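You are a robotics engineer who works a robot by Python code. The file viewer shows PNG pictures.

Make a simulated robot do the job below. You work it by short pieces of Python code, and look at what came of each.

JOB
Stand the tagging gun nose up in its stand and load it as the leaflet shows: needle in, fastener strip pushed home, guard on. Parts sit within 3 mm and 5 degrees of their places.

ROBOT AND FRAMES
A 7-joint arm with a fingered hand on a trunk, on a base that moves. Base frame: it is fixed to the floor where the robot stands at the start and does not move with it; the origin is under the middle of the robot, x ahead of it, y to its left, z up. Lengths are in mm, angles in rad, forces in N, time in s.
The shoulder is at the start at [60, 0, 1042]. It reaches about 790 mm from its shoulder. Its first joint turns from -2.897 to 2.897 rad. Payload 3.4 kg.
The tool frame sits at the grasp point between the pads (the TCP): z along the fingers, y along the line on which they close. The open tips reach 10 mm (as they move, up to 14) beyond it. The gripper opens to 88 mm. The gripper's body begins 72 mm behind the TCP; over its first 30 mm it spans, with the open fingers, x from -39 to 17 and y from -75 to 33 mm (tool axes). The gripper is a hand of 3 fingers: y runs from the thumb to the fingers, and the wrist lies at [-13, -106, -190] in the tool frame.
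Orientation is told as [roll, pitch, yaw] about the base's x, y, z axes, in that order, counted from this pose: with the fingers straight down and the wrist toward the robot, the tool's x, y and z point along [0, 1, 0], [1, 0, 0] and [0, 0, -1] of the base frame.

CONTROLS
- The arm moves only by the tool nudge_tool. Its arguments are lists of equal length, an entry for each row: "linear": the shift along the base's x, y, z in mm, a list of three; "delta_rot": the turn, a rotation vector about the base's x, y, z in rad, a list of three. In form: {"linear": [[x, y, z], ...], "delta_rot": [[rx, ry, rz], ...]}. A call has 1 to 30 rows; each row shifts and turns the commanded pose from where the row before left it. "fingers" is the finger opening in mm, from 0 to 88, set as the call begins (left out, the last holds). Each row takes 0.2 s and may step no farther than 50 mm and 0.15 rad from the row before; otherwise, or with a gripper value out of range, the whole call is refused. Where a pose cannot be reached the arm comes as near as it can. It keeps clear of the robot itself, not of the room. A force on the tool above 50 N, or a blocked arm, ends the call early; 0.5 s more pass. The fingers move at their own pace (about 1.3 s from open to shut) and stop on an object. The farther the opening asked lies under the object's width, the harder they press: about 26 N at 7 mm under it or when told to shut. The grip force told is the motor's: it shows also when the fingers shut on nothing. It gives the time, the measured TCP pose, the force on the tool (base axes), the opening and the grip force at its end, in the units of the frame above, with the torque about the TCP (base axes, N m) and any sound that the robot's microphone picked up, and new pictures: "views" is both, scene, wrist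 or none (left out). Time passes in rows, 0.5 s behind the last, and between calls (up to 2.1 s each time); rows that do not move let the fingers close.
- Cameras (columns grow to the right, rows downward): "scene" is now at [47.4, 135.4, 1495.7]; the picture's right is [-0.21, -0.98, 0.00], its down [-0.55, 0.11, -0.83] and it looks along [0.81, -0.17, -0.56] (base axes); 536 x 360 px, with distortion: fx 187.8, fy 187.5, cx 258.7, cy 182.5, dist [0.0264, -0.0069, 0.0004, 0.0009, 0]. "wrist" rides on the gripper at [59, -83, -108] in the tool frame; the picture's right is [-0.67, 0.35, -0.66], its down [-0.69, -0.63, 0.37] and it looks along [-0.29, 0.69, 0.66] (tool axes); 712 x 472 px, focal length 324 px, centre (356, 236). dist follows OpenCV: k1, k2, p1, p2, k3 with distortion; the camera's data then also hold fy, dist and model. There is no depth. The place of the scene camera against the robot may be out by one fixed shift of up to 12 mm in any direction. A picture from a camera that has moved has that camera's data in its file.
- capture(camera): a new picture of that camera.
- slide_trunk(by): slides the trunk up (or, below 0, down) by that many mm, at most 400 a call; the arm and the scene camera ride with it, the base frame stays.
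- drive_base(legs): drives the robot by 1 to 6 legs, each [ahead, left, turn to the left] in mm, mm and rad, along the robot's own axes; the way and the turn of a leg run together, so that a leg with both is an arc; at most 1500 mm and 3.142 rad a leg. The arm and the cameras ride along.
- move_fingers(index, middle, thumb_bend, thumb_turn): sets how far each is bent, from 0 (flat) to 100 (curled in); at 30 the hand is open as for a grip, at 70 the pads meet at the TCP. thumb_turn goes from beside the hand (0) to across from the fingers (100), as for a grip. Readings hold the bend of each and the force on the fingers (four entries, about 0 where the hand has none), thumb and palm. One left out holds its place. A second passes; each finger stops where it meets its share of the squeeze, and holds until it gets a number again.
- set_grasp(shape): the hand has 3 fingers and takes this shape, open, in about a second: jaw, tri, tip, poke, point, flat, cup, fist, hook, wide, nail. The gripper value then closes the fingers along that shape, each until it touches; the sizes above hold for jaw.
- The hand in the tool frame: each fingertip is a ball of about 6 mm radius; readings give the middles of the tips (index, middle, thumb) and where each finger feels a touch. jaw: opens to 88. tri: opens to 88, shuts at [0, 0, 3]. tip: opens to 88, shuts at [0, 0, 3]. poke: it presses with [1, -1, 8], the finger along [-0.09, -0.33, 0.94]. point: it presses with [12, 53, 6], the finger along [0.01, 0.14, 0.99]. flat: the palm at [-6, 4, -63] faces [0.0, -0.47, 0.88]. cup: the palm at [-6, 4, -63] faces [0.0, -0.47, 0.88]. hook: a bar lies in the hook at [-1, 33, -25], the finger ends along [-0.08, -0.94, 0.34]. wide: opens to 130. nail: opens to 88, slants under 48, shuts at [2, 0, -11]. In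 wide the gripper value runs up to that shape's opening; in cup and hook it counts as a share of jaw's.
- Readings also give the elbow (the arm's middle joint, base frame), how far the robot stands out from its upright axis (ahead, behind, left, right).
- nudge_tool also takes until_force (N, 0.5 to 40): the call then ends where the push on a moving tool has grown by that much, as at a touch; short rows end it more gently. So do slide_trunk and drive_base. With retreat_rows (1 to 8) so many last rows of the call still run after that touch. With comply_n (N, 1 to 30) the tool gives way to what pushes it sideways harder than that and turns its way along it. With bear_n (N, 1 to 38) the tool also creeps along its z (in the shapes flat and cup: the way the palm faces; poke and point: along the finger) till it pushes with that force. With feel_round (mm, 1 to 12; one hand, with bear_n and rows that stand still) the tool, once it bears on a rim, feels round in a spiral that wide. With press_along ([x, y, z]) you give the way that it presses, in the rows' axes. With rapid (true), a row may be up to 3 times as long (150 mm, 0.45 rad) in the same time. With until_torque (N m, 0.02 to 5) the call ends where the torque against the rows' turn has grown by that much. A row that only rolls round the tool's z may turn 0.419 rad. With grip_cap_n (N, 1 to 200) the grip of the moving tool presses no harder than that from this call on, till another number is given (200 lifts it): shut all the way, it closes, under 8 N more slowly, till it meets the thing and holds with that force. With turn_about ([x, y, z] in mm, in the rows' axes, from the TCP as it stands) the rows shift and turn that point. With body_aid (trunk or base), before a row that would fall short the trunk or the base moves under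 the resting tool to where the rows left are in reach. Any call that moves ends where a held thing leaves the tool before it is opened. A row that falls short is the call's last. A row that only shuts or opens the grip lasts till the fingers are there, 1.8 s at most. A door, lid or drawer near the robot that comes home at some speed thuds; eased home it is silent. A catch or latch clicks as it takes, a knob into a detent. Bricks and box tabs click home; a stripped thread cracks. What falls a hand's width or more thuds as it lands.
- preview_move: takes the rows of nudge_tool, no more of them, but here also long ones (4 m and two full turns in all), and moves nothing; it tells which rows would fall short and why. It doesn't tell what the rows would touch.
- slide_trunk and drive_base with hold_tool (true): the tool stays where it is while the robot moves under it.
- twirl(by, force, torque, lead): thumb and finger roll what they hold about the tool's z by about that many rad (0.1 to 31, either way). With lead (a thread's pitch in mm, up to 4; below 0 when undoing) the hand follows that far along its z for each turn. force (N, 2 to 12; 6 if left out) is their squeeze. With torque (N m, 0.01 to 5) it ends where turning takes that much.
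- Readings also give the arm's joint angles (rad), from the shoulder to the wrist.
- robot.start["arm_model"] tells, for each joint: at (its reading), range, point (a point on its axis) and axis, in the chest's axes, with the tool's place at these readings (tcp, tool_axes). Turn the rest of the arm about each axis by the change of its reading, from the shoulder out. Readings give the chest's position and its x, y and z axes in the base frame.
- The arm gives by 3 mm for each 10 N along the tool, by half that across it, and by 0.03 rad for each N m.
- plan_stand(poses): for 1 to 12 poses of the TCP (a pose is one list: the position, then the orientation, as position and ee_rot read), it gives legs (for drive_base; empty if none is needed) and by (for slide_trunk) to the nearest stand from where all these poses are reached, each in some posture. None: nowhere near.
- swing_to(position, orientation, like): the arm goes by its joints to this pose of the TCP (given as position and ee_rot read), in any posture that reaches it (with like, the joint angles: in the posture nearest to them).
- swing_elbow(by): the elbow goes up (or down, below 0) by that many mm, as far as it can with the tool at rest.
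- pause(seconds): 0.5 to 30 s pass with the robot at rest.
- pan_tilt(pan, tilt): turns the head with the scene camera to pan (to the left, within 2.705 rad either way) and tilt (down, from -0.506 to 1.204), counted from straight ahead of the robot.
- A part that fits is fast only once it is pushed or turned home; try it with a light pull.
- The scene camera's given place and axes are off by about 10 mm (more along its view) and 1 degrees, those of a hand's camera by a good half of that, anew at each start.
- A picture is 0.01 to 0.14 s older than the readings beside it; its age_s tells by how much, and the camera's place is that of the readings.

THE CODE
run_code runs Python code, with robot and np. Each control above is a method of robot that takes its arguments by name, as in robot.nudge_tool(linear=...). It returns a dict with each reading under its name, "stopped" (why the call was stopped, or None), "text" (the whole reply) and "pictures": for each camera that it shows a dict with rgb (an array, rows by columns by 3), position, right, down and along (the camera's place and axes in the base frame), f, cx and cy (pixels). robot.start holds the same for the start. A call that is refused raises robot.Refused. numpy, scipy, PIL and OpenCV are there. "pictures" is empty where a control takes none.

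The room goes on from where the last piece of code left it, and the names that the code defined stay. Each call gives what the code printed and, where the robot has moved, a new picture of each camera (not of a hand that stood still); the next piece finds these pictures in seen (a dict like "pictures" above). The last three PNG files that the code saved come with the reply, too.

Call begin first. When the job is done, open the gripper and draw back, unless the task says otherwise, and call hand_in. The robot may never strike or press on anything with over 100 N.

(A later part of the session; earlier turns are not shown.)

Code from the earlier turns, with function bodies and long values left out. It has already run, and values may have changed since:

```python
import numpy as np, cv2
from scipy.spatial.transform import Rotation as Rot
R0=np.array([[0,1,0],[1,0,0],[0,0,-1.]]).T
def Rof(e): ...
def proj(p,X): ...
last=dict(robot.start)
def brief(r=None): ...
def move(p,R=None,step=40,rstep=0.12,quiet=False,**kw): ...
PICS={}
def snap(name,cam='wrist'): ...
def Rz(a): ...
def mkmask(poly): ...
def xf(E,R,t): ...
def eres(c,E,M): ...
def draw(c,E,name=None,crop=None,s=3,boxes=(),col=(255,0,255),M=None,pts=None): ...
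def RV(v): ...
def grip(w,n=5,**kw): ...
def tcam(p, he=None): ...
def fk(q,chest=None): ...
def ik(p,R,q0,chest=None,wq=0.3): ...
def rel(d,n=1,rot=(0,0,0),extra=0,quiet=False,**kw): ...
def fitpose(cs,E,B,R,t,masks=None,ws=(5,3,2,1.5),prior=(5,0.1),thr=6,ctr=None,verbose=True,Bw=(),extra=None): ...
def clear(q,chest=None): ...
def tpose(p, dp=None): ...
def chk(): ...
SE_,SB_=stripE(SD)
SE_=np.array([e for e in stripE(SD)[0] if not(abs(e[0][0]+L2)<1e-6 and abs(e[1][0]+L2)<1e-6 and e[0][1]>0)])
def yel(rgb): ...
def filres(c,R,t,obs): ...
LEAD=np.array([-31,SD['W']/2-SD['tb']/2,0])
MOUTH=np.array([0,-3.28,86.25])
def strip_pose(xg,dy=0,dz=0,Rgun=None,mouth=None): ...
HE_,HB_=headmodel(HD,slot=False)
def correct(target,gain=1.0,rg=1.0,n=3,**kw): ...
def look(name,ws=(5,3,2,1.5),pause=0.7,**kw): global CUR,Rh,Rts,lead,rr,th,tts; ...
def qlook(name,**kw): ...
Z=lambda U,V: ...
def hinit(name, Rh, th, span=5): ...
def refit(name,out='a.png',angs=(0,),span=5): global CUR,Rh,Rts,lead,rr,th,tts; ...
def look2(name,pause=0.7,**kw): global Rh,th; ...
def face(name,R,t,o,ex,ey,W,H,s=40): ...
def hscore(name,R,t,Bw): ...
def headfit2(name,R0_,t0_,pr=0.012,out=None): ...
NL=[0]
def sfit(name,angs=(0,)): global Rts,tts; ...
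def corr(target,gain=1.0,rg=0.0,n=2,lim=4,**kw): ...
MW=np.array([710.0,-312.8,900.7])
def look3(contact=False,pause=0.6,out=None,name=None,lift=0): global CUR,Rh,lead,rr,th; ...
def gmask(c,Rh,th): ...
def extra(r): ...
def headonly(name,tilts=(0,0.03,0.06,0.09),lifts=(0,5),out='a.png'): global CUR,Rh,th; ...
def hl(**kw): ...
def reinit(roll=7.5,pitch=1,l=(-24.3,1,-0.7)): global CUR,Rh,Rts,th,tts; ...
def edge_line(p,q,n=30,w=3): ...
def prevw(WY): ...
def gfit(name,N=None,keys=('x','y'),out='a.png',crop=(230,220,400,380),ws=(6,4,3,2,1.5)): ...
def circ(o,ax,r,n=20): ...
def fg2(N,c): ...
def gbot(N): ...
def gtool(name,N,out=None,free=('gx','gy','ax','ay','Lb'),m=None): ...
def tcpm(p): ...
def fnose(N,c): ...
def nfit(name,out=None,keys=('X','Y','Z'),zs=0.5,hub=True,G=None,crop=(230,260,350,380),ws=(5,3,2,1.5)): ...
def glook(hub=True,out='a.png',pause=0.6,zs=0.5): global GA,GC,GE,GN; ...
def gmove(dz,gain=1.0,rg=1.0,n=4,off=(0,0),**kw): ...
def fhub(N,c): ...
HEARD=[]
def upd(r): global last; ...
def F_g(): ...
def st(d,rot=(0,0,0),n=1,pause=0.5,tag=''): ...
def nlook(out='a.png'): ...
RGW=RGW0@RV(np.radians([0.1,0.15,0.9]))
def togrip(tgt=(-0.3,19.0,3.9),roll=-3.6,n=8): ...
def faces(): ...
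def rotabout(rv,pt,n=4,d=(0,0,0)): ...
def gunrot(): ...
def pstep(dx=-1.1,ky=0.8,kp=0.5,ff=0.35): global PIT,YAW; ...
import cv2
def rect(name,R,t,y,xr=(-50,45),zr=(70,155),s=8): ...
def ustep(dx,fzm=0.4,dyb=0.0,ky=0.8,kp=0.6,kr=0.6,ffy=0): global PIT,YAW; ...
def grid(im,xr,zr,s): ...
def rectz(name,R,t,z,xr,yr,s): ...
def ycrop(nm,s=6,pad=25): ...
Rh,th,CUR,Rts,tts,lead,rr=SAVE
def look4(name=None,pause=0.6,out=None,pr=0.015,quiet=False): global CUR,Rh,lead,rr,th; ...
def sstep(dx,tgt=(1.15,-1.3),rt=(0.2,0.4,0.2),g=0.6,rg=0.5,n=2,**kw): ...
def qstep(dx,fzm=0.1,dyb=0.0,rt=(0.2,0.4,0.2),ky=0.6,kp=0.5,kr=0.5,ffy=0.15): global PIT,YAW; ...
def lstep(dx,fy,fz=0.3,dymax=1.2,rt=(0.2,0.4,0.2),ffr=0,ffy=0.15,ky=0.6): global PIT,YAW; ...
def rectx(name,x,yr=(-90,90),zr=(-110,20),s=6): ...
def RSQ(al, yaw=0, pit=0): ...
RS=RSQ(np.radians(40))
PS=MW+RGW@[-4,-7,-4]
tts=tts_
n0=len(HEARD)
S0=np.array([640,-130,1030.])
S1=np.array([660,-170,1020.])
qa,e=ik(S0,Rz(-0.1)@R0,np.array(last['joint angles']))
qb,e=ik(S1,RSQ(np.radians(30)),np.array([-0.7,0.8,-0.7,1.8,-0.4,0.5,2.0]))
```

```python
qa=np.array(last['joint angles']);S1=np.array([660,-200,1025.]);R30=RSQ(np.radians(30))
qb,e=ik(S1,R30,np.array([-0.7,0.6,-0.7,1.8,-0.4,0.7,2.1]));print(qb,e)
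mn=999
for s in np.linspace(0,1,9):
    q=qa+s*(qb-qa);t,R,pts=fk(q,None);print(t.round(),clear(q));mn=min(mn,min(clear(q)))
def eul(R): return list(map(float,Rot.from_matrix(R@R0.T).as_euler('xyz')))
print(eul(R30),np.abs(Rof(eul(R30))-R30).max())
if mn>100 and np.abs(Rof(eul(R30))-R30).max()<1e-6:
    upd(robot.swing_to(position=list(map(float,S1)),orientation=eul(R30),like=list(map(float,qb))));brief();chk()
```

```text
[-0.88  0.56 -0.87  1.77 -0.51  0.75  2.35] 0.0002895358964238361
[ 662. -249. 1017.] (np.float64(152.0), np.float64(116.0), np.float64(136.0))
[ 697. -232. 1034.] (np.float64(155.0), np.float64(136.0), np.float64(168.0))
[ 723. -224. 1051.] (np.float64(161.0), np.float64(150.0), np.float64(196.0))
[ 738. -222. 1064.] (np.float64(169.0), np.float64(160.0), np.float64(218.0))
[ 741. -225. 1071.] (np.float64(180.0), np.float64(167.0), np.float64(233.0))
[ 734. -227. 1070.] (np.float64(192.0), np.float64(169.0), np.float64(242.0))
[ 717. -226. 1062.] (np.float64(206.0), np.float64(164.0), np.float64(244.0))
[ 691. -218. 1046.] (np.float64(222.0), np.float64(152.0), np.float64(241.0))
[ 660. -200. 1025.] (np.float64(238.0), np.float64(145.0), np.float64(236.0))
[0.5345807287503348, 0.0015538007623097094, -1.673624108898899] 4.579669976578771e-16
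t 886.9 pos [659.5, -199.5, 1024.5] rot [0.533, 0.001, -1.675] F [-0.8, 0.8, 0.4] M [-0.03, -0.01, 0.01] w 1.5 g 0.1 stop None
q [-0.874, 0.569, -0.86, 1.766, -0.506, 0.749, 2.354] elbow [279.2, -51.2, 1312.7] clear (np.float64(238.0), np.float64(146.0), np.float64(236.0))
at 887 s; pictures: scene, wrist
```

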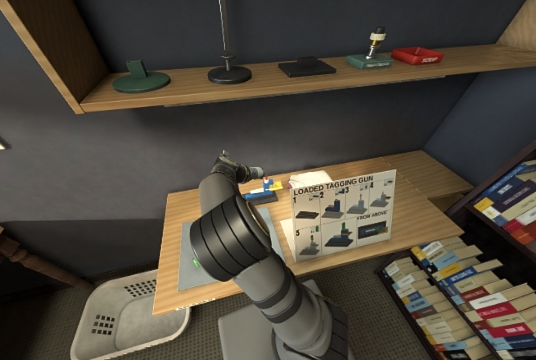

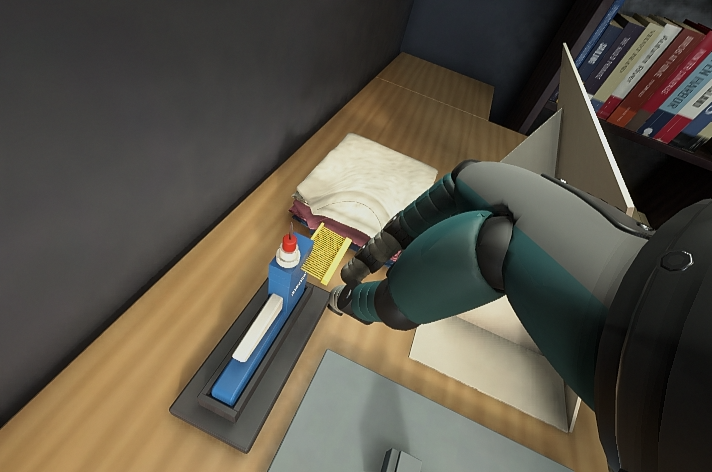

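```python
grip(88,8,grip_cap_n=5);print(last['fingertips'],last['bend'])
R40=RSQ(np.radians(40))
A=PS-R40[:,2]*60
prevw([(A+[0,0,60],R40),(A,R40),(PS,R40)])
move(A+[0,0,60],R40,step=20,rstep=0.04);chk()
move(A+[0,0,10],R40,step=10,until_force=2.5);chk()
upd(robot.pause(seconds=0.6));snap('q1');print(last['fingertips'])
```

```text
[[-0.5, 48.9, 1.6], [-7.1, -3.6, -40.0], [-0.5, -49.7, 0.7]] [31.0, 93.0, 36.0, 98.0]
t [ 665. -304. 1002.] q [-0.79  0.7  -1.04  1.92 -0.56  0.29  2.47] err 0.0 elbow [ 309.  -49. 1294.] wrist [ 543. -185. 1138.] leaflet clearance (np.float64(127.0), np.float64(77.0), np.float64(154.0))
t [ 665. -304.  942.] q [-0.77  0.91 -1.01  1.93 -0.5   0.16  2.57] err 0.0 elbow [ 336.  -27. 1251.] wrist [ 543. -185. 1078.] leaflet clearance (np.float64(103.0), np.float64(80.0), np.float64(141.0))
t [ 703. -308.  897.] q [-0.62  1.08 -0.9   1.71 -0.45  0.18  2.61] err 0.0 elbow [ 372.  -39. 1208.] wrist [ 582. -189. 1033.] leaflet clearance (np.float64(116.0), np.float64(115.0), np.float64(181.0))
every row is in reach
fingertips at the last pose, as now bent (base frame): [[700.0, -357.0, 896.0], [673.0, -302.0, 923.0], [709.0, -259.0, 897.0]]
t 895.9 pos [664.5, -305.8, 1004.2] rot [0.708, 0.004, -1.673] F [0.7, 0.6, -0.1] M [-0.02, 0.0, -0.01] w 76.4 g 0.1 stop None
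q [-0.773, 0.682, -1.026, 1.92, -0.593, 0.293, 2.487] elbow [309.3, -56.1, 1296.4] clear (np.float64(127.0), np.float64(77.0), np.float64(154.0))
t 898.8 pos [664.3, -303.3, 952.0] rot [0.708, 0.004, -1.673] F [0.4, -0.3, 0.2] M [0.0, 0.01, 0.03] w 76.4 g 0.1 stop None
q [-0.77, 0.869, -1.009, 1.927, -0.532, 0.18, 2.581] elbow [331.1, -30.2, 1258.2] clear (np.float64(107.0), np.float64(80.0), np.float64(143.0))
[[-0.5, 48.9, 1.6], [-7.1, -3.6, -40.0], [-0.5, -49.7, 0.7]]
at 900 s; pictures: scene, wrist
```

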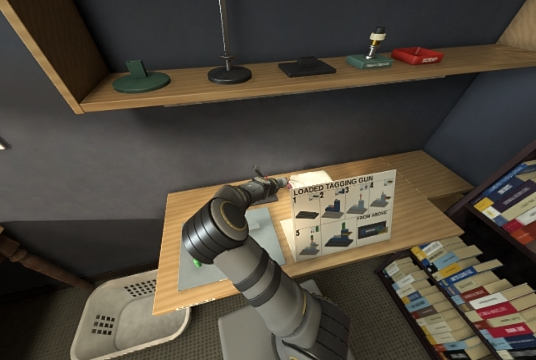

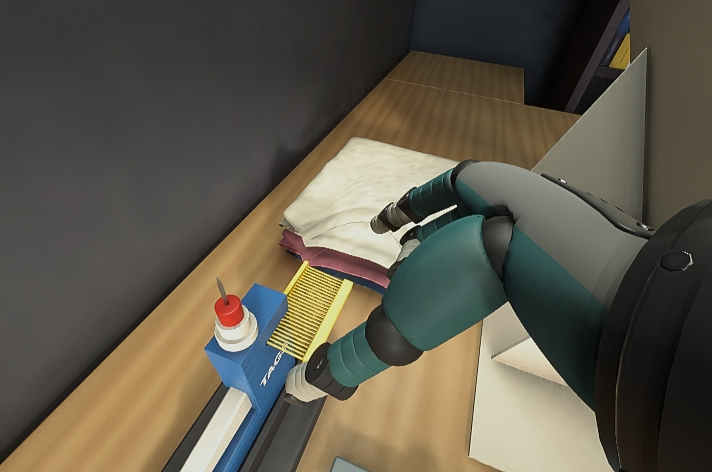

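```python
def qpred(name):
    global Rh,th,Rts,tts
    p=PICS[name];a1=(tpose(p)[0]+p['tp'])/2;R1=p['tR'];Rh=R1.T@RGW;th=R1.T@(MW+RGW@[-1,0,0]-a1)-Rh@MOUTH
    Rts=Rh@RV(np.radians([7.6,0.7,0]));tts=th+Rh@(MOUTH+np.array([-24.4,0.3,0.3]))-Rts@LEAD
def qdraw(name,out='a.png',crop=(170,200,420,450),s=5):
    p=PICS[name];draw(tcam(p),np.concatenate([xf(HE_,Rh,th),xf(SE_,Rts,tts)]),out,crop,s,[(Rh,th,lo,hi) for lo,hi in HB_]+[(Rts,tts,lo,hi) for lo,hi in SB_],pts=np.array(p['read']['fingertips']))
qpred('q1');qdraw('q1');print(HE_)
```

```text
[[[-45.21 -10.5  102.  ]
  [  0.   -10.5  102.  ]]

 [[-45.21 -10.5   81.7 ]
  [-45.21 -10.5  102.  ]]

 [[  0.   -10.5  102.  ]
  [  0.    11.24 102.  ]]

 [[  0.   -10.5   81.7 ]
  [  0.   -10.5  102.  ]]

 [[  0.    11.24 102.  ]
  [-45.21  11.24 102.  ]]

 [[  0.    11.24  81.7 ]
  [  0.    11.24 102.  ]]

 [[-45.21  11.24 102.  ]
  [-45.21 -10.5  102.  ]]

 [[-45.21  11.24  81.7 ]
  [-45.21  11.24 102.  ]]

 [[-45.21 -10.5   36.  ]
  [-45.21 -10.5   79.7 ]]

 [[  0.   -10.5   36.  ]
  [  0.   -10.5   79.7 ]]

 [[  0.    10.5   36.  ]
  [  0.    10.5   79.7 ]]

 [[-45.21  10.5   36.  ]
  [-45.21  10.5   79.7 ]]

 [[-25.82 -10.5   85.2 ]
  [  0.   -10.5   85.2 ]]

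 [[-25.82 -10.5   87.71]
  [  0.   -10.5   87.71]]

 [[-25.82 -10.5   85.2 ]
  [-25.82 -10.5   87.71]]]
at 900 s; pictures: a.png
```

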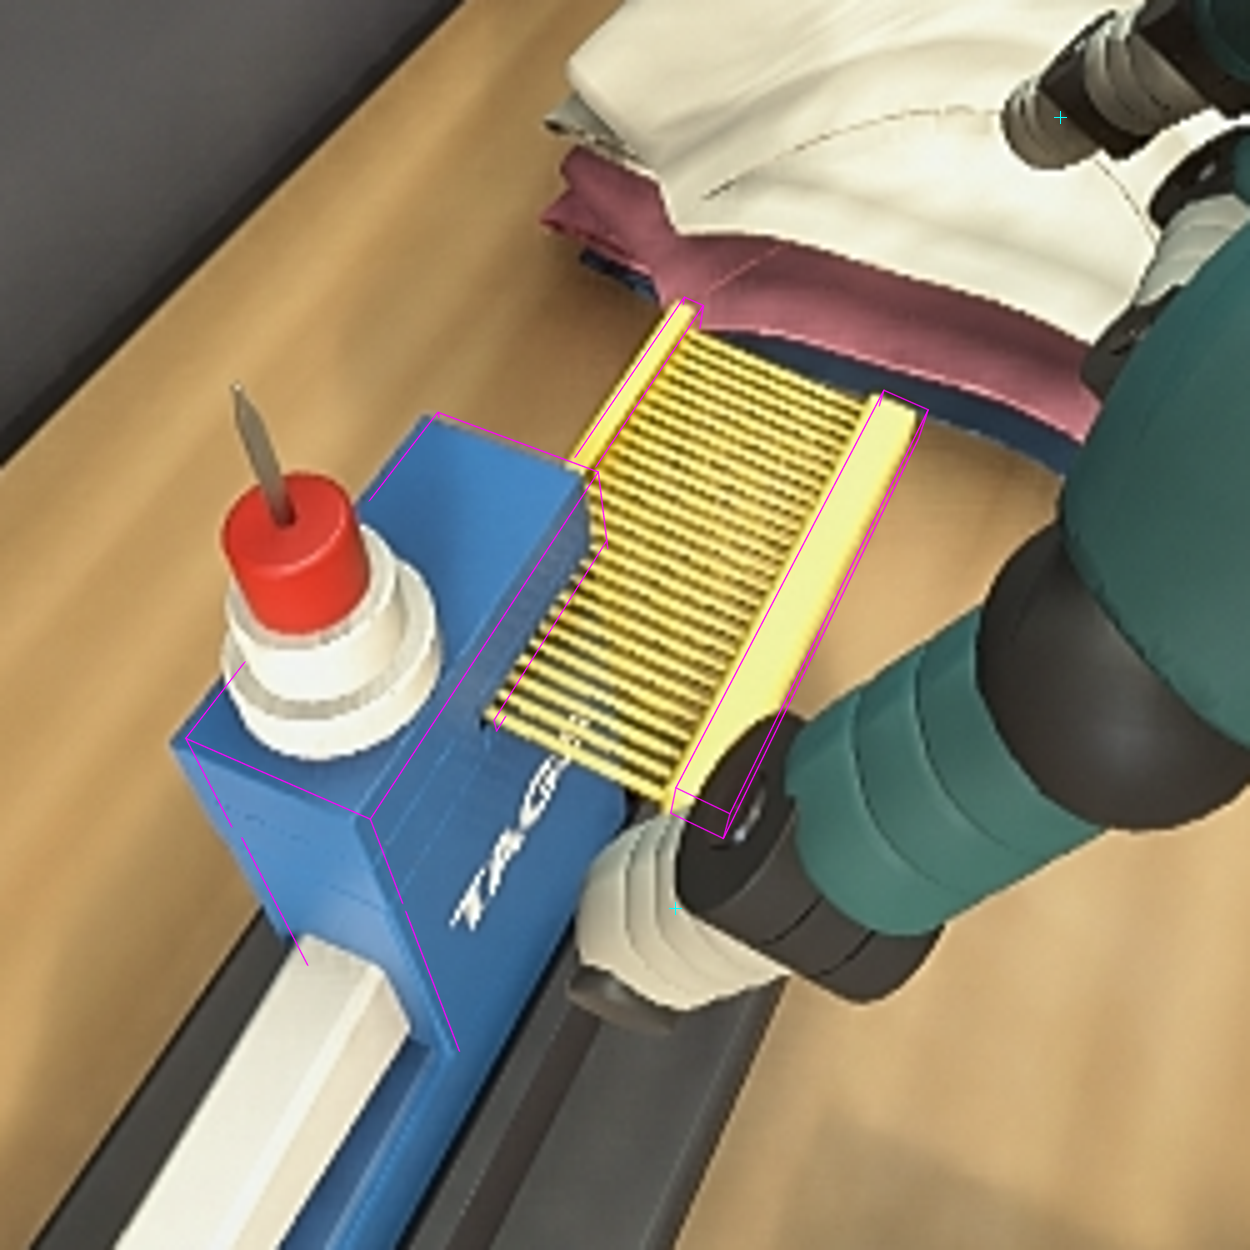

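```python
def qmask(ft):
    m=mkmask([(385,275),(398,235),(400,180),(455,155),(520,160),(650,220),(680,195),(712,190),(712,472),(590,472),(590,415),(505,312),(420,365),(375,345),(378,295)])
    c=tcam(PICS['v1'])
    for t,base in ((ft[0],(2,28,-60)),(ft[2],(0,-30,-40))):
        t=np.array(t,float);b=np.array(base,float)
        for s in np.linspace(0,1,9):
            X=t+(b-t)*s;uv=proj(c,X)[0];cv2.circle(m,(int(uv[0]),int(uv[1])),int((8.3+3*s)*324/np.linalg.norm(X-c['position']))+2,0,-1)
    return m
QOFF=np.zeros(3)
def qfit(name=None,out='a.png',pr=0.006,free=True,crop=(200,160,450,410),pause=0.6):
    global Rh,th,Rts,tts,QOFF,CUR,lead,rr
    if name is None:
        NL[0]+=1;name='q%d'%NL[0];upd(robot.pause(seconds=pause));snap(name)
    CUR=name;p=PICS[name];c=tcam(p);m=qmask(p['read']['fingertips'])
    Rrel,trel=Rh.T@Rts,Rh.T@(tts-th)
    qpred(name);th0=th.copy();th=th+Rh@QOFF
    if free: Rrel,trel=Rh.T@Rts,Rh.T@(tts-th0)
    E=np.concatenate([HE_[:12],xf(SE_,Rrel,trel)]);best=None
    for d in ((0,0,0),(0,1,0),(0,-1,0),(1.2,0,0),(-1.2,0,0)):
        t_=th+Rh@np.array(d);Bw=[(Rh@Rrel,t_+Rh@trel,lo,hi) for lo,hi in SB_]
        Bw=[(R_,t2,np.array(lo)+0.8,np.array(hi)-0.8) for R_,t2,lo,hi in Bw]
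        R,t,Ms=fitpose([c],E,HB_,Rh,t_,[m],ws=(4,3,2,1.5),prior=(3,pr),thr=7,Bw=Bw,verbose=False)
        r=eres(c,xf(E,R,t),Ms[0]);sc=np.exp(-r*r/0.4).sum()
        if best is None or sc>best[0]: best=(sc,R,t)
    sc,R,t=best;QOFF=Rh.T@((t+R@MOUTH)-(th0+Rh@MOUTH));Rh,th=R,t;Rts,tts=Rh@Rrel,th+Rh@trel
    if not free:
        Rts,tts,_=fitpose([c],SE_,SB_,Rts,tts,[m],ws=(4,3,2,1.5),prior=(1.5,0.5,0.5,0.1,0.1,0.1),thr=8,ctr=LEAD,Bw=[(Rh,th,lo,hi) for lo,hi in HB_],verbose=False)
    lead=Rh.T@(tts+Rts@LEAD-th)-MOUTH;rr=Rot.from_matrix(Rh.T@Rts).as_rotvec()*57.3
    ft=np.array(p['read']['fingertips'],float)
    print(name,'sc %.0f'%sc,'off',QOFF,'gun',gunrot(),'L',lead,'rr',rr,'F',F_g())
    print('   index in strip',Rts.T@(ft[0]-tts)-[31.5,17.25,0],'thumb in gun',Rh.T@(ft[2]-th)-[-45.2,0,86.25],'ff',last['finger forces'],last.get('touch'))
    if out: qdraw(name,out,crop)
qfit('q1',crop=(170,200,420,450))
```

```text
q1 sc 180 off [-1.25  0.58  0.5 ] gun [-0.77  0.07 -0.11] L [-24.4   0.3   0.3] rr [ 7.6  0.7 -0. ] F [-0.1   0.29 -0.15]
   index in strip [  7.64 -40.43  55.13] thumb in gun [ -7.02 -51.13  49.54] ff [0.0, 0.0, 0.0, 0.0, 0.1, 0.0] None
at 900 s; pictures: a.png
```

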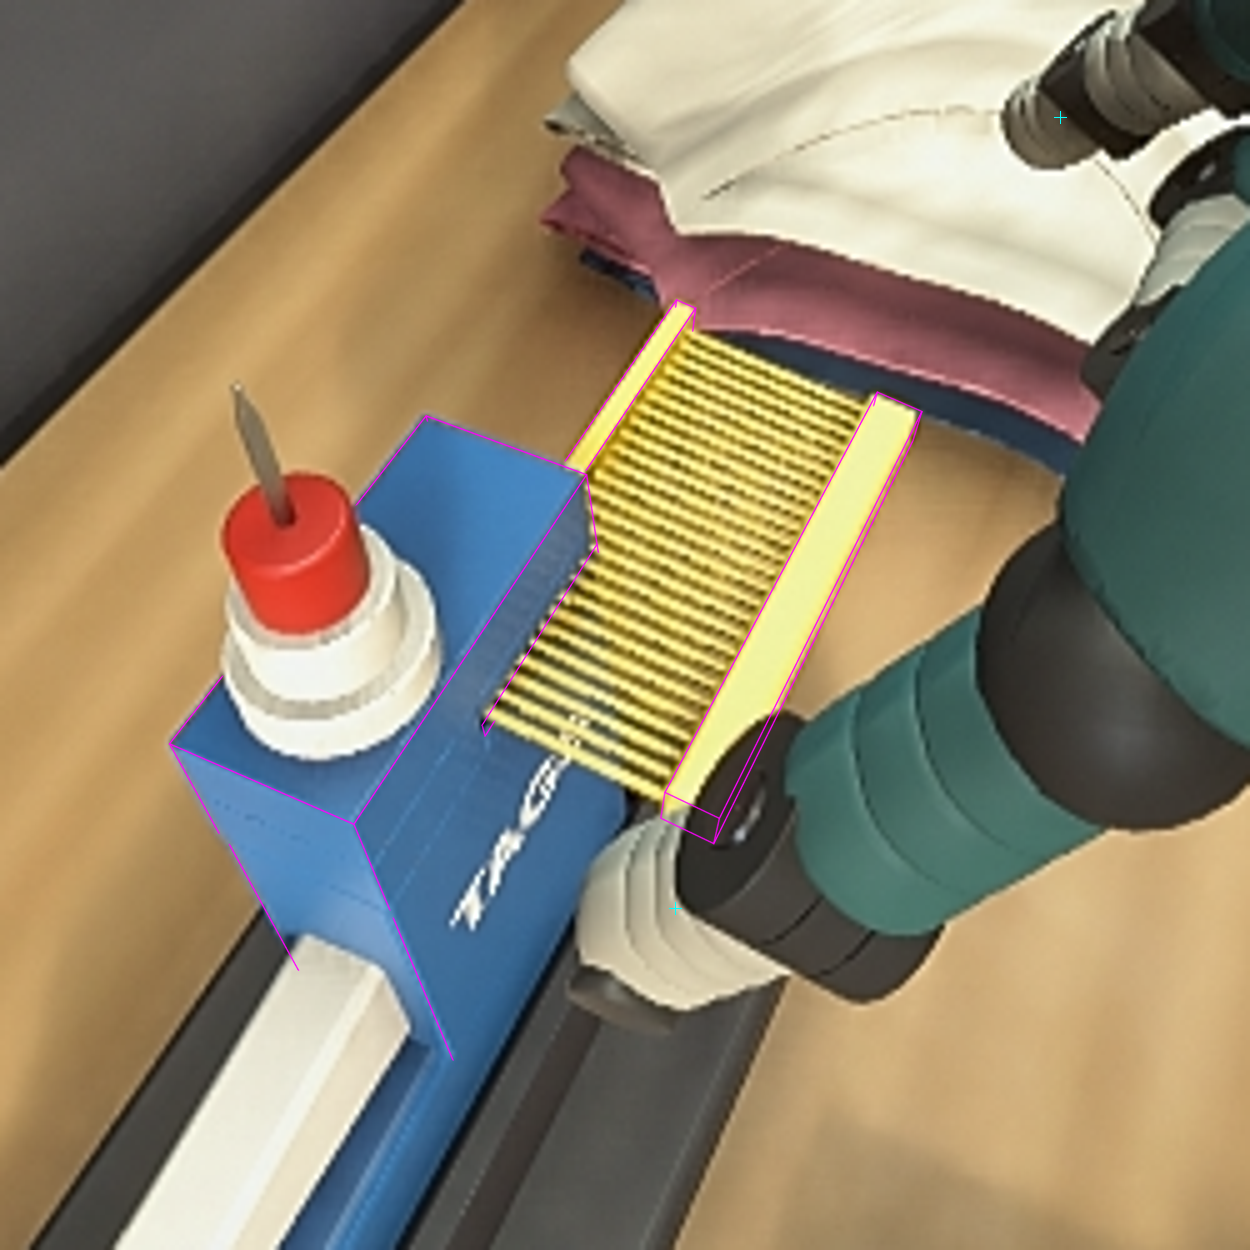

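```python
upd(robot.move_fingers(index=24,thumb_bend=28));print(last['fingertips'],last['bend'],last['gripper_width'])
qfit(crop=(170,170,450,450))
```

```text
[[4.4, 48.2, 2.7], [-7.1, -3.6, -40.0], [1.1, -51.5, 0.8]] [31.0, 93.0, 35.0, 97.0] 83.3
q235 sc 171 off [-1.15  0.76  0.43] gun [-0.54  0.04 -0.06] L [-24.4   0.3   0.3] rr [ 7.6  0.7 -0. ] F [0.1  0.53 0.07]
   index in strip [  7.03 -35.7   57.57] thumb in gun [ -7.   -50.08  49.08] ff [0.0, 0.1, 0.0, 0.0, 0.0, 0.0] None
at 904 s; pictures: scene, wrist, a.png
```

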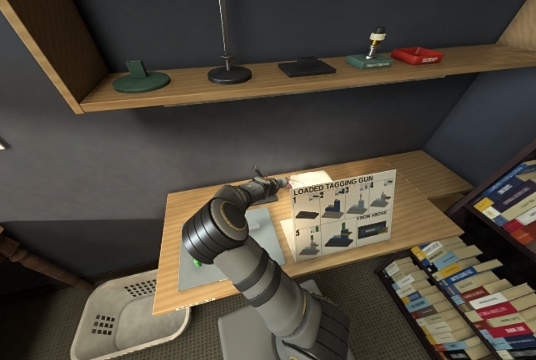

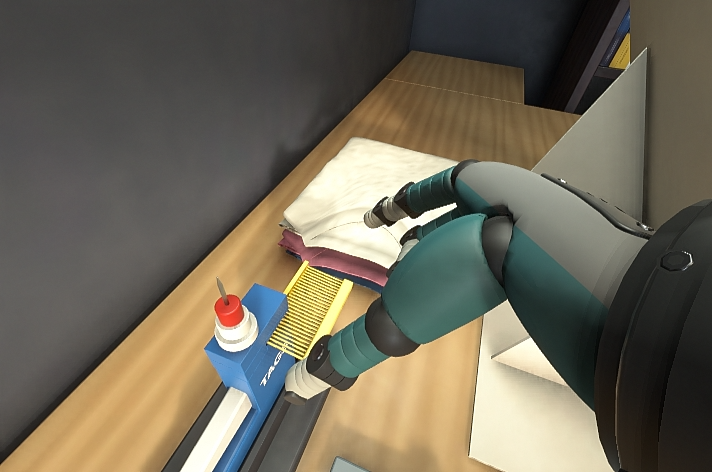

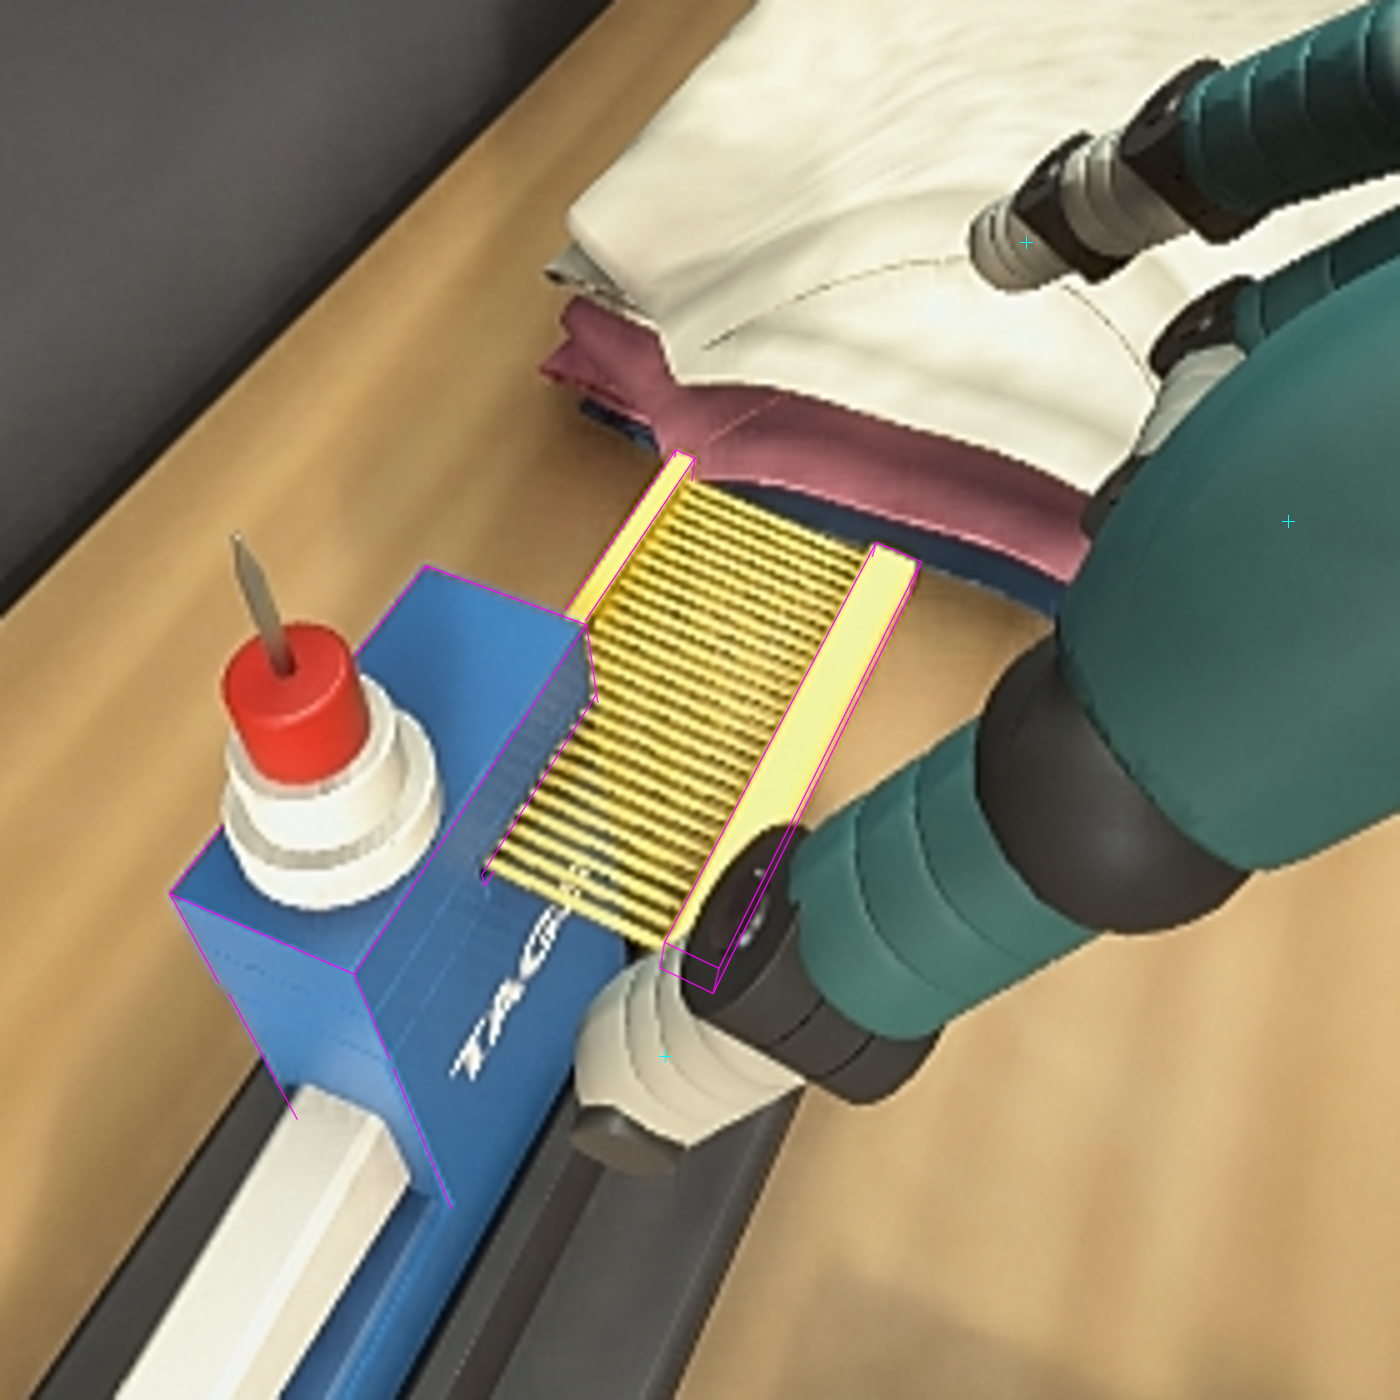

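```python
upd(robot.move_fingers(index=18,thumb_bend=20));print(last['fingertips'],last['bend'],last['gripper_width'],last['stopped'])
upd(robot.pause(seconds=1));print(last['fingertips'],last['bend'],last['gripper_width'])
```

```text
[[5.9, 61.7, -3.5], [-7.1, -3.6, -40.0], [-1.0, -56.5, -0.9]] [19.0, 93.0, 24.0, 97.0] 103.4 None
[[7.1, 64.1, -5.8], [-7.1, -3.6, -40.0], [-1.0, -56.5, -0.9]] [17.0, 93.0, 24.0, 97.0] 105.8
at 906 s; pictures: scene, wrist
```

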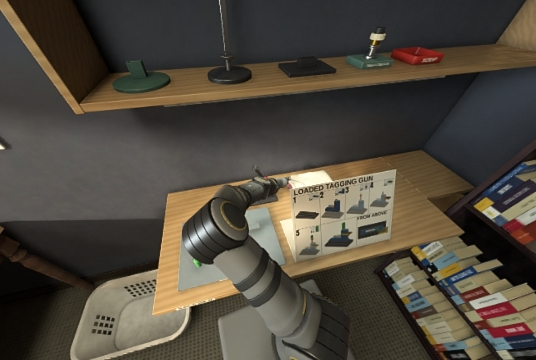

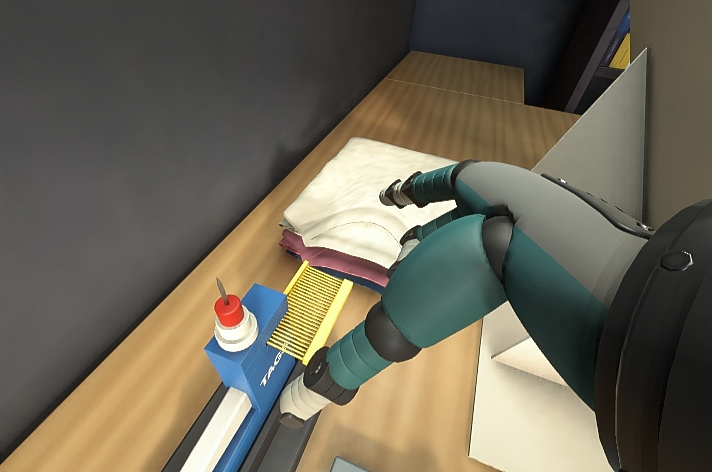

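```python
c=tcam(PICS['q235'])
for uv in [(170+315/5,170+1086/5),(170+380/5,170+1116/5)]:
    d=c['along']+c['right']*(uv[0]-0.5-c['cx'])/c['f']+c['down']*(uv[1]-0.5-c['cy'])/c['f']
    o=Rh.T@(c['position']-th);d=Rh.T@d;print(o+d*(-45.2-o[0])/d[0])
RQ=RSQ(np.radians(41),yaw=np.radians(-2),pit=np.radians(-3.5))
IDX=np.array([4.6,47.0,2.5])
def aim(back=0,dx=0,R=None,ex=(0,0,0)):
    # pose that puts the closing index ball on the T-bar's rear end
    R=RQ if R is None else R;p=PICS[CUR];a1=(tpose(p)[0]+p['tp'])/2;R1=p['tR']
    tgt=a1+R1@(tts+Rts@[31.5+5.5,17.25-0.3,0])
    return tgt-R@IDX-R[:,2]*back+RGW@(np.array([dx,0,0])+ex)
qfit(crop=(170,170,450,450),out=None)
PQ=aim();print(PQ,'thumb',(PQ+RQ@[0.5,-51,1]-MW)@RGW+[0,-3.3,0])
move(aim(35)+[0,0,4],RQ,step=6,rstep=0.02,until_force=2);chk()
qfit(crop=(200,160,450,410))
```

```text
[-45.2    3.87  60.75]
[-45.2   -5.    60.66]
q236 sc 182 off [-1.2   0.68  0.5 ] gun [-0.55  0.05 -0.  ] L [-24.4   0.3   0.3] rr [ 7.6  0.7 -0. ] F [-0.02  0.2  -0.17]
   index in strip [ 22.66 -38.02  65.79] thumb in gun [-13.89 -52.35  50.64] ff [0.0, 0.1, 0.0, 0.0, 0.0, 0.1] None
[ 707.9  -306.95  896.56] thumb [-56.41  -3.22  -7.65]
t 908.8 pos [685.6, -302.2, 925.2] rot [0.73, -0.059, -1.707] F [0.0, 0.2, -0.1] M [0.02, 0.02, 0.0] w 105.9 g 0.1 stop None
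q [-0.761, 1.061, -0.998, 1.801, -0.473, 0.222, 2.663] elbow [350.8, -19.9, 1215.8] clear (np.float64(124.0), np.float64(112.0), np.float64(169.0))
q237 sc 177 off [-1.08  1.52 -0.26] gun [-0.51  0.11 -0.33] L [-24.4   0.3   0.3] rr [7.6 0.7 0. ] F [-0.09 -0.25  0.03]
   index in strip [ 18.86 -22.62  42.06] thumb in gun [-17.14 -30.14  21.2 ] ff [0.0, 0.1, 0.0, 0.1, 0.1, 0.0] None
at 909 s; pictures: scene, wrist, a.png
```

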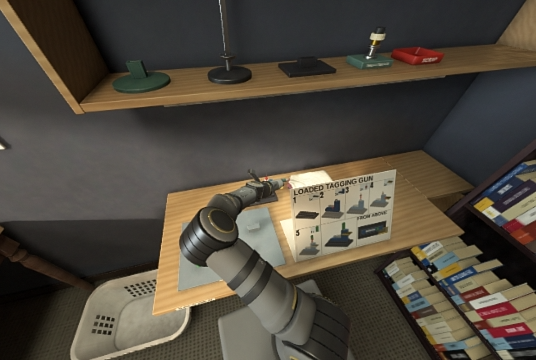

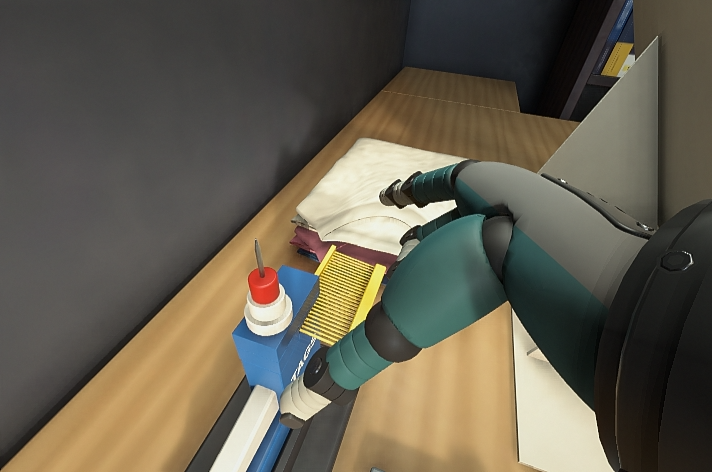

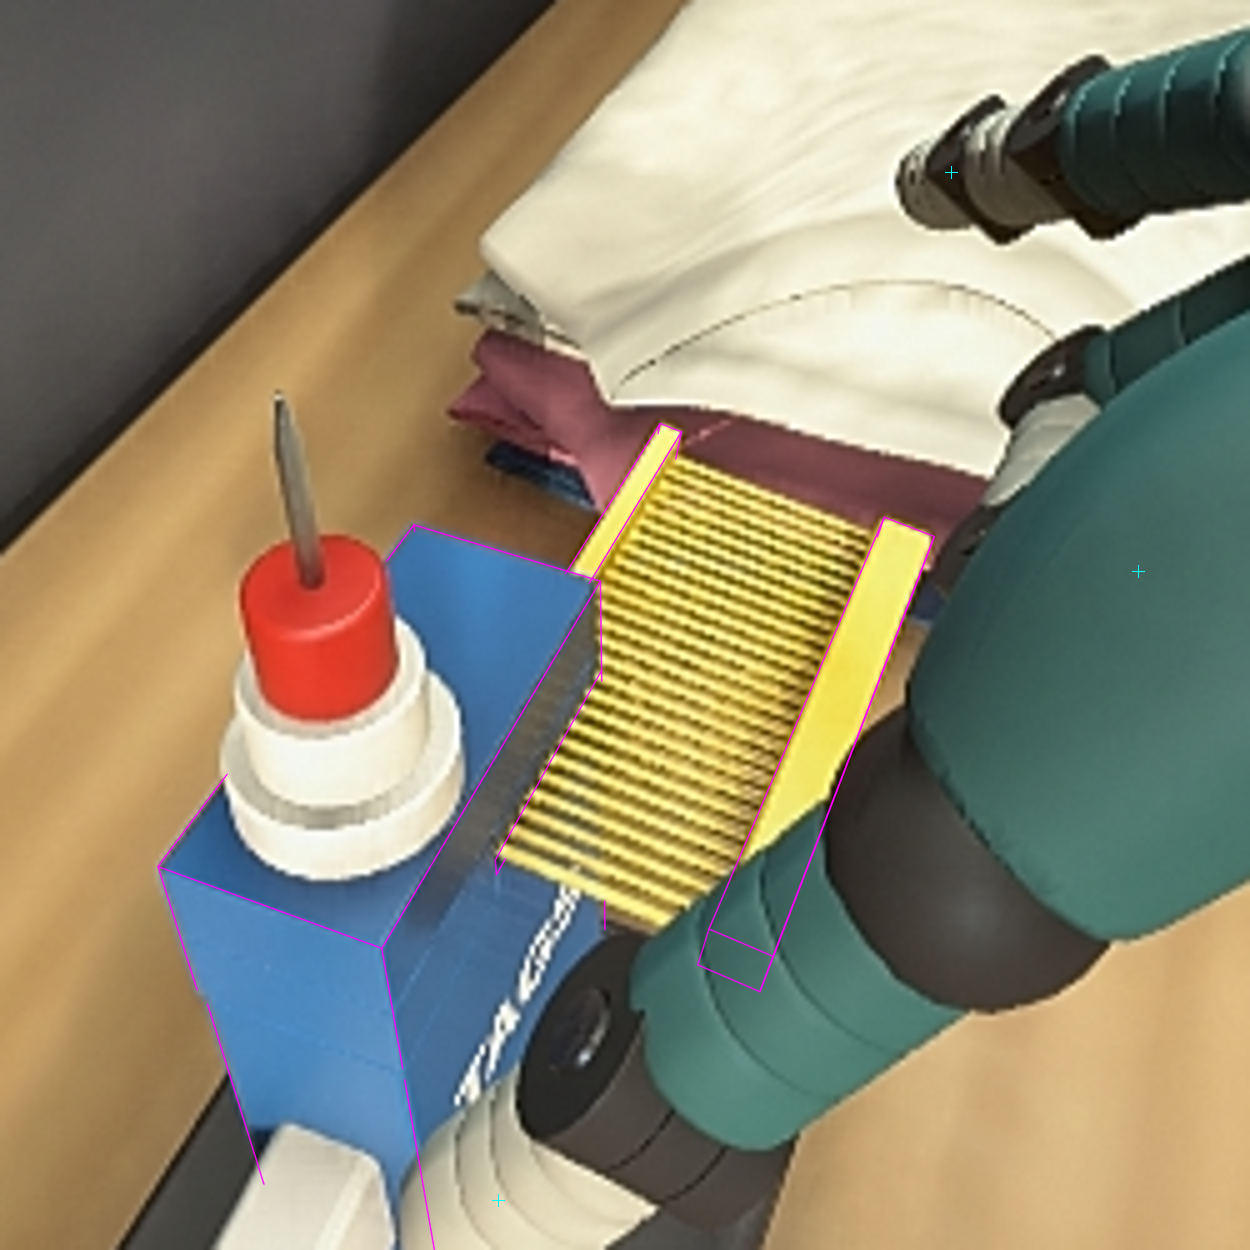

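```python
r=move(aim(16)+[0,0,1],RQ,step=4,rstep=0.02,until_force=1.5)
qfit(crop=(220,160,470,410))
if not r['stopped']:
    r=move(aim(0),RQ,step=3,rstep=0.02,until_force=1.5);chk()
    qfit(crop=(220,160,470,410),out='b.png')
```

```text
t 911.1 pos [698.0, -304.7, 908.7] rot [0.731, -0.061, -1.709] F [0.0, 0.0, -0.3] M [0.03, 0.0, 0.01] w 105.9 g 0.1 stop None
q238 sc 126 off [-1.49  2.26 -0.49] gun [-0.48 -0.04 -0.51] L [-24.4   0.3   0.3] rr [7.6 0.7 0. ] F [-0.29  0.22  0.01]
   index in strip [ 20.85 -12.48  24.38] thumb in gun [-15.41 -18.14   5.31] ff [0.0, 0.0, 0.0, 0.0, 0.0, 0.0] None
t 913.4 pos [710.2, -306.8, 894.5] rot [0.731, -0.061, -1.709] F [-0.1, 0.0, -0.8] M [0.02, 0.01, -0.03] w 105.9 g 0.0 stop None
q [-0.667, 1.173, -0.939, 1.651, -0.435, 0.241, 2.674] elbow [376.1, -26.0, 1188.5] clear (np.float64(136.0), np.float64(134.0), np.float64(194.0))
q239 sc 119 off [-0.91  2.31 -0.71] gun [-0.54 -0.04 -0.57] L [-24.4   0.3   0.3] rr [7.6 0.7 0. ] F [ 0.01 -0.22 -0.06]
   index in strip [21.03 -2.23  9.17] thumb in gun [-15.41  -6.07  -8.42] ff [0.0, 0.0, 0.1, 0.1, 0.1, 0.1] None
at 914 s; pictures: scene, wrist, a.png, b.png
```

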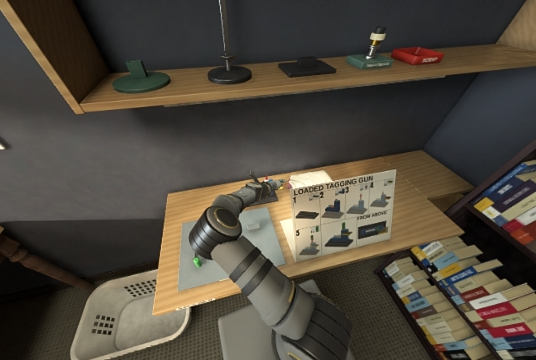

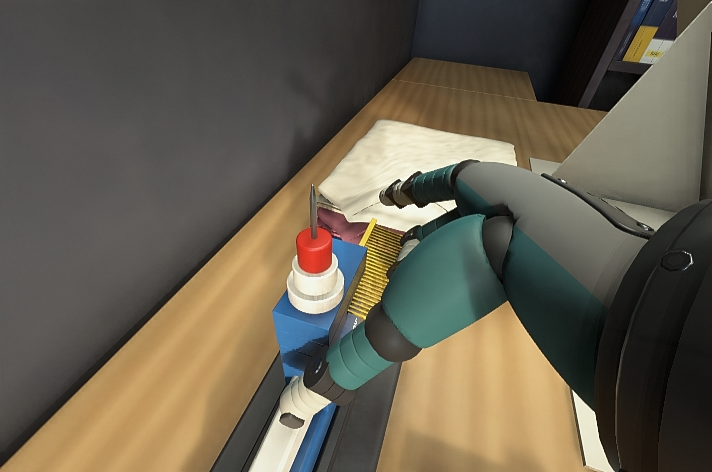

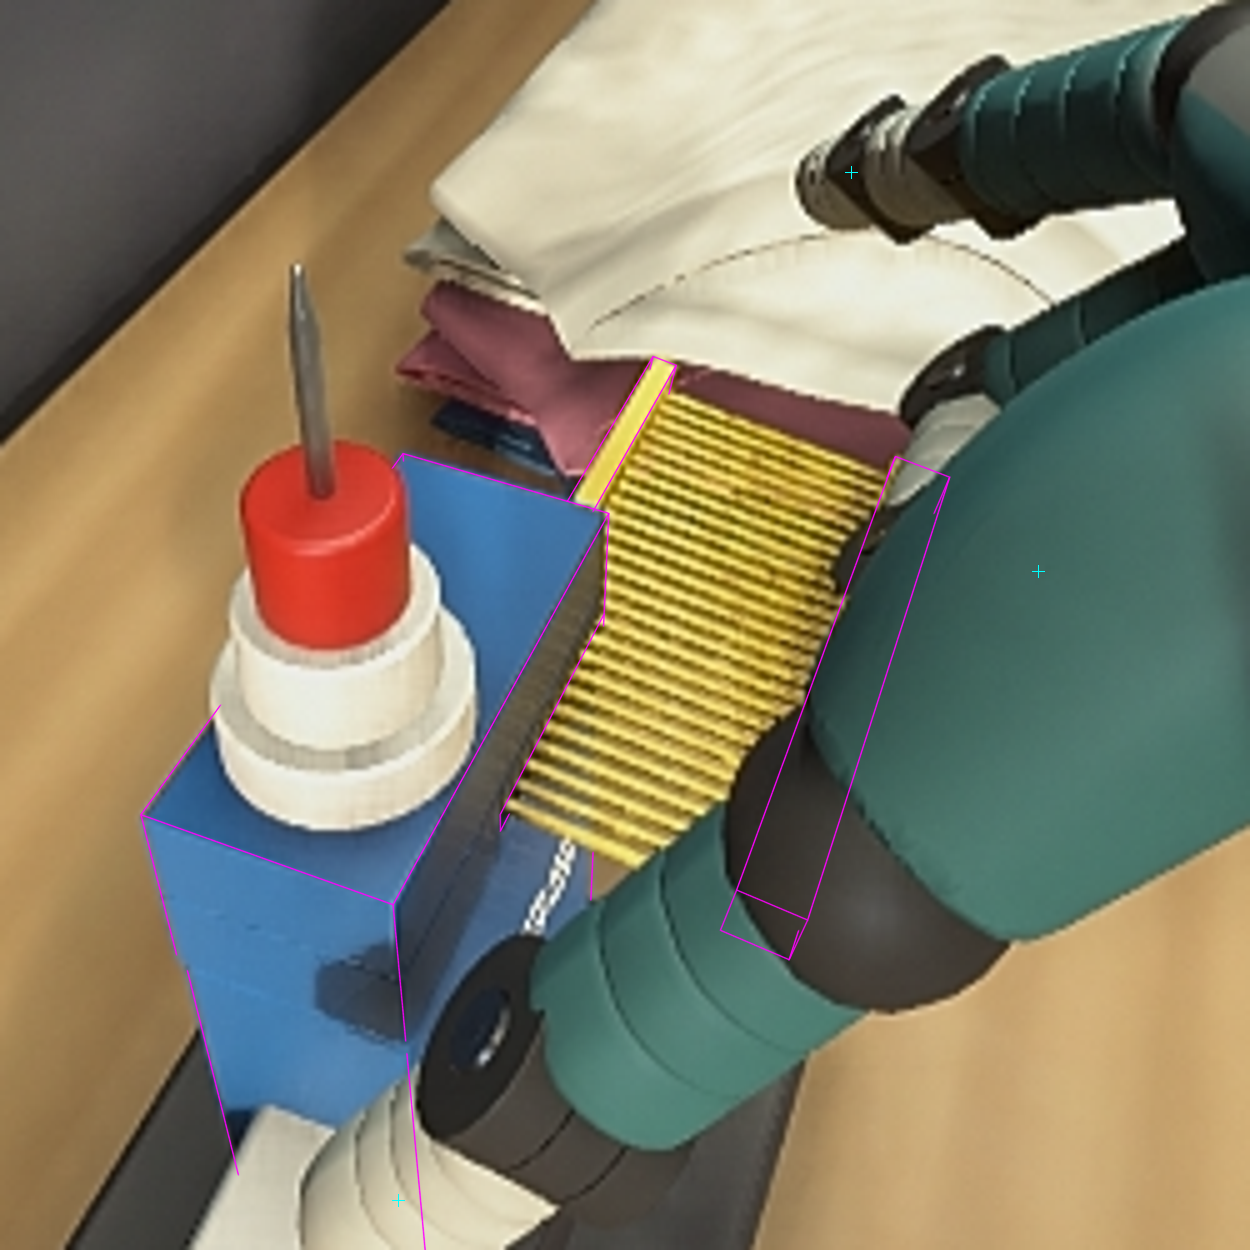

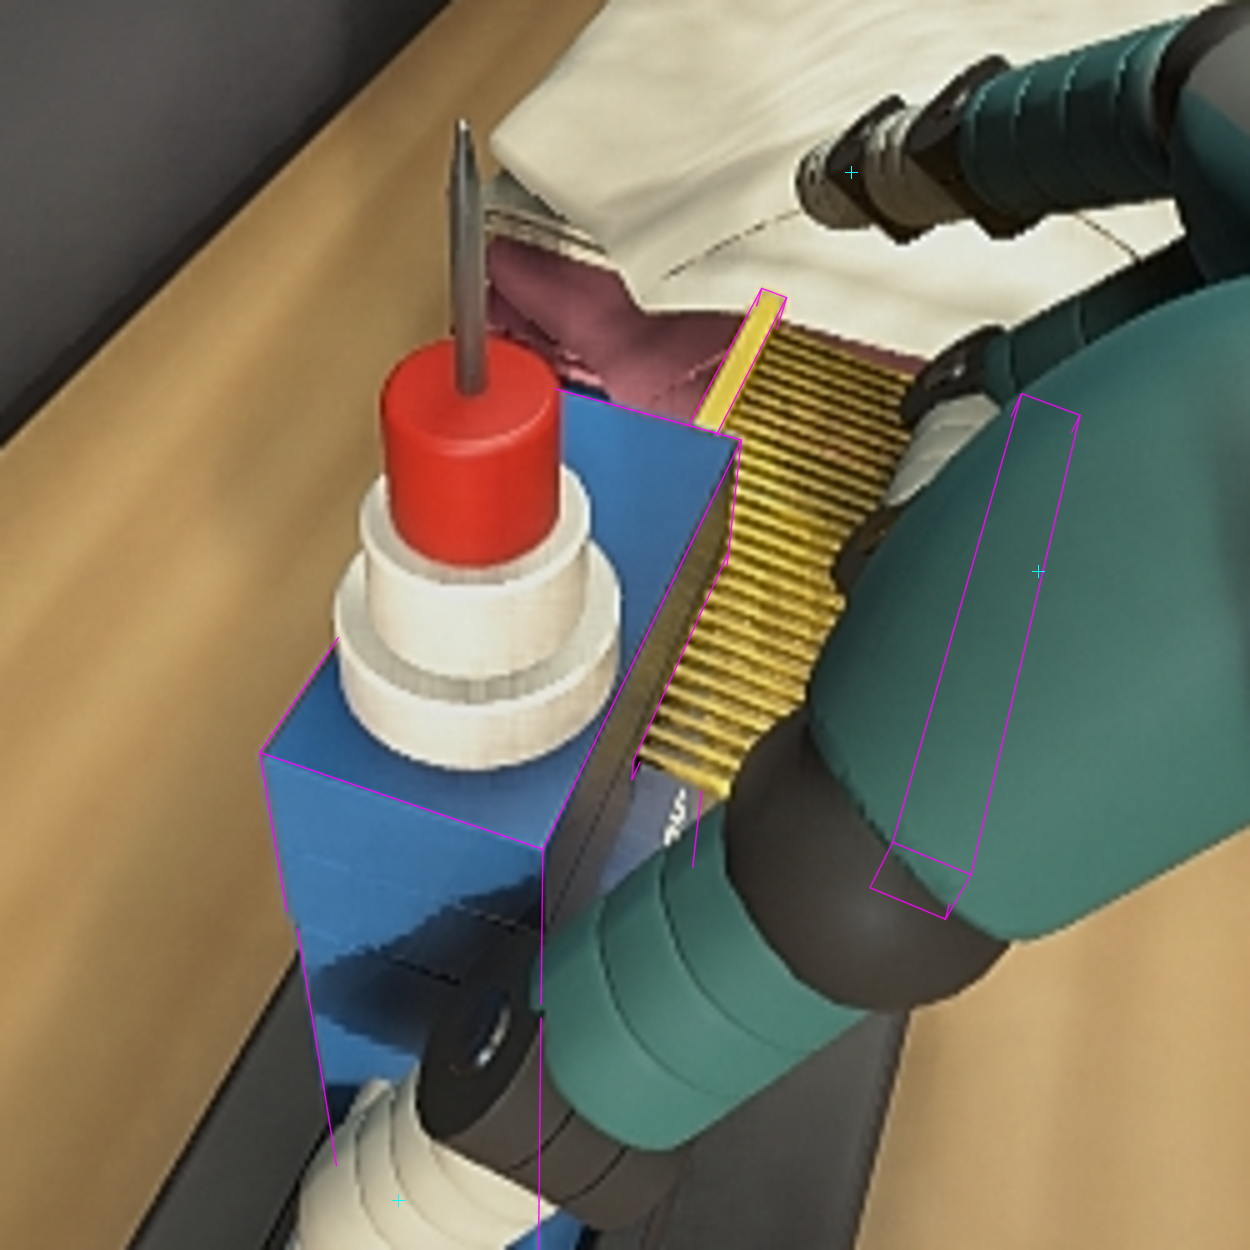

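```python
print('IDX in strip',Rts.T@(IDX-tts)-[31.5,17.25,0])
grip0=lambda n=2,**kw: upd(robot.nudge_tool(linear=[[0,0,0]]*n,delta_rot=[[0,0,0]]*n,**kw))
upd(robot.move_fingers(index=27,thumb_bend=27));print(last['fingertips'],last['bend'])
qfit(crop=(220,160,470,410));print(last['fingertips'],last['bend'])
```

```text
IDX in strip [ 4.66  0.63 -0.39]
[[5.8, 56.4, -0.5], [-7.1, -3.6, -40.0], [0.4, -53.2, -0.1]] [26.0, 93.0, 27.0, 97.0]
q240 sc 112 off [-1.03  2.26 -0.61] gun [-0.74  0.01 -0.57] L [-24.4   0.3   0.3] rr [7.6 0.7 0. ] F [-0.24  0.18 -0.19]
   index in strip [10.57  1.22  1.9 ] thumb in gun [-12.02  -4.5   -8.03] ff [0.0, 0.1, 0.0, 0.0, 0.0, 0.1] None
[[6.2, 53.0, 1.3], [-7.1, -3.6, -40.0], [0.4, -53.2, -0.1]] [28.0, 93.0, 27.0, 97.0]
at 916 s; pictures: scene, wrist, a.png
```

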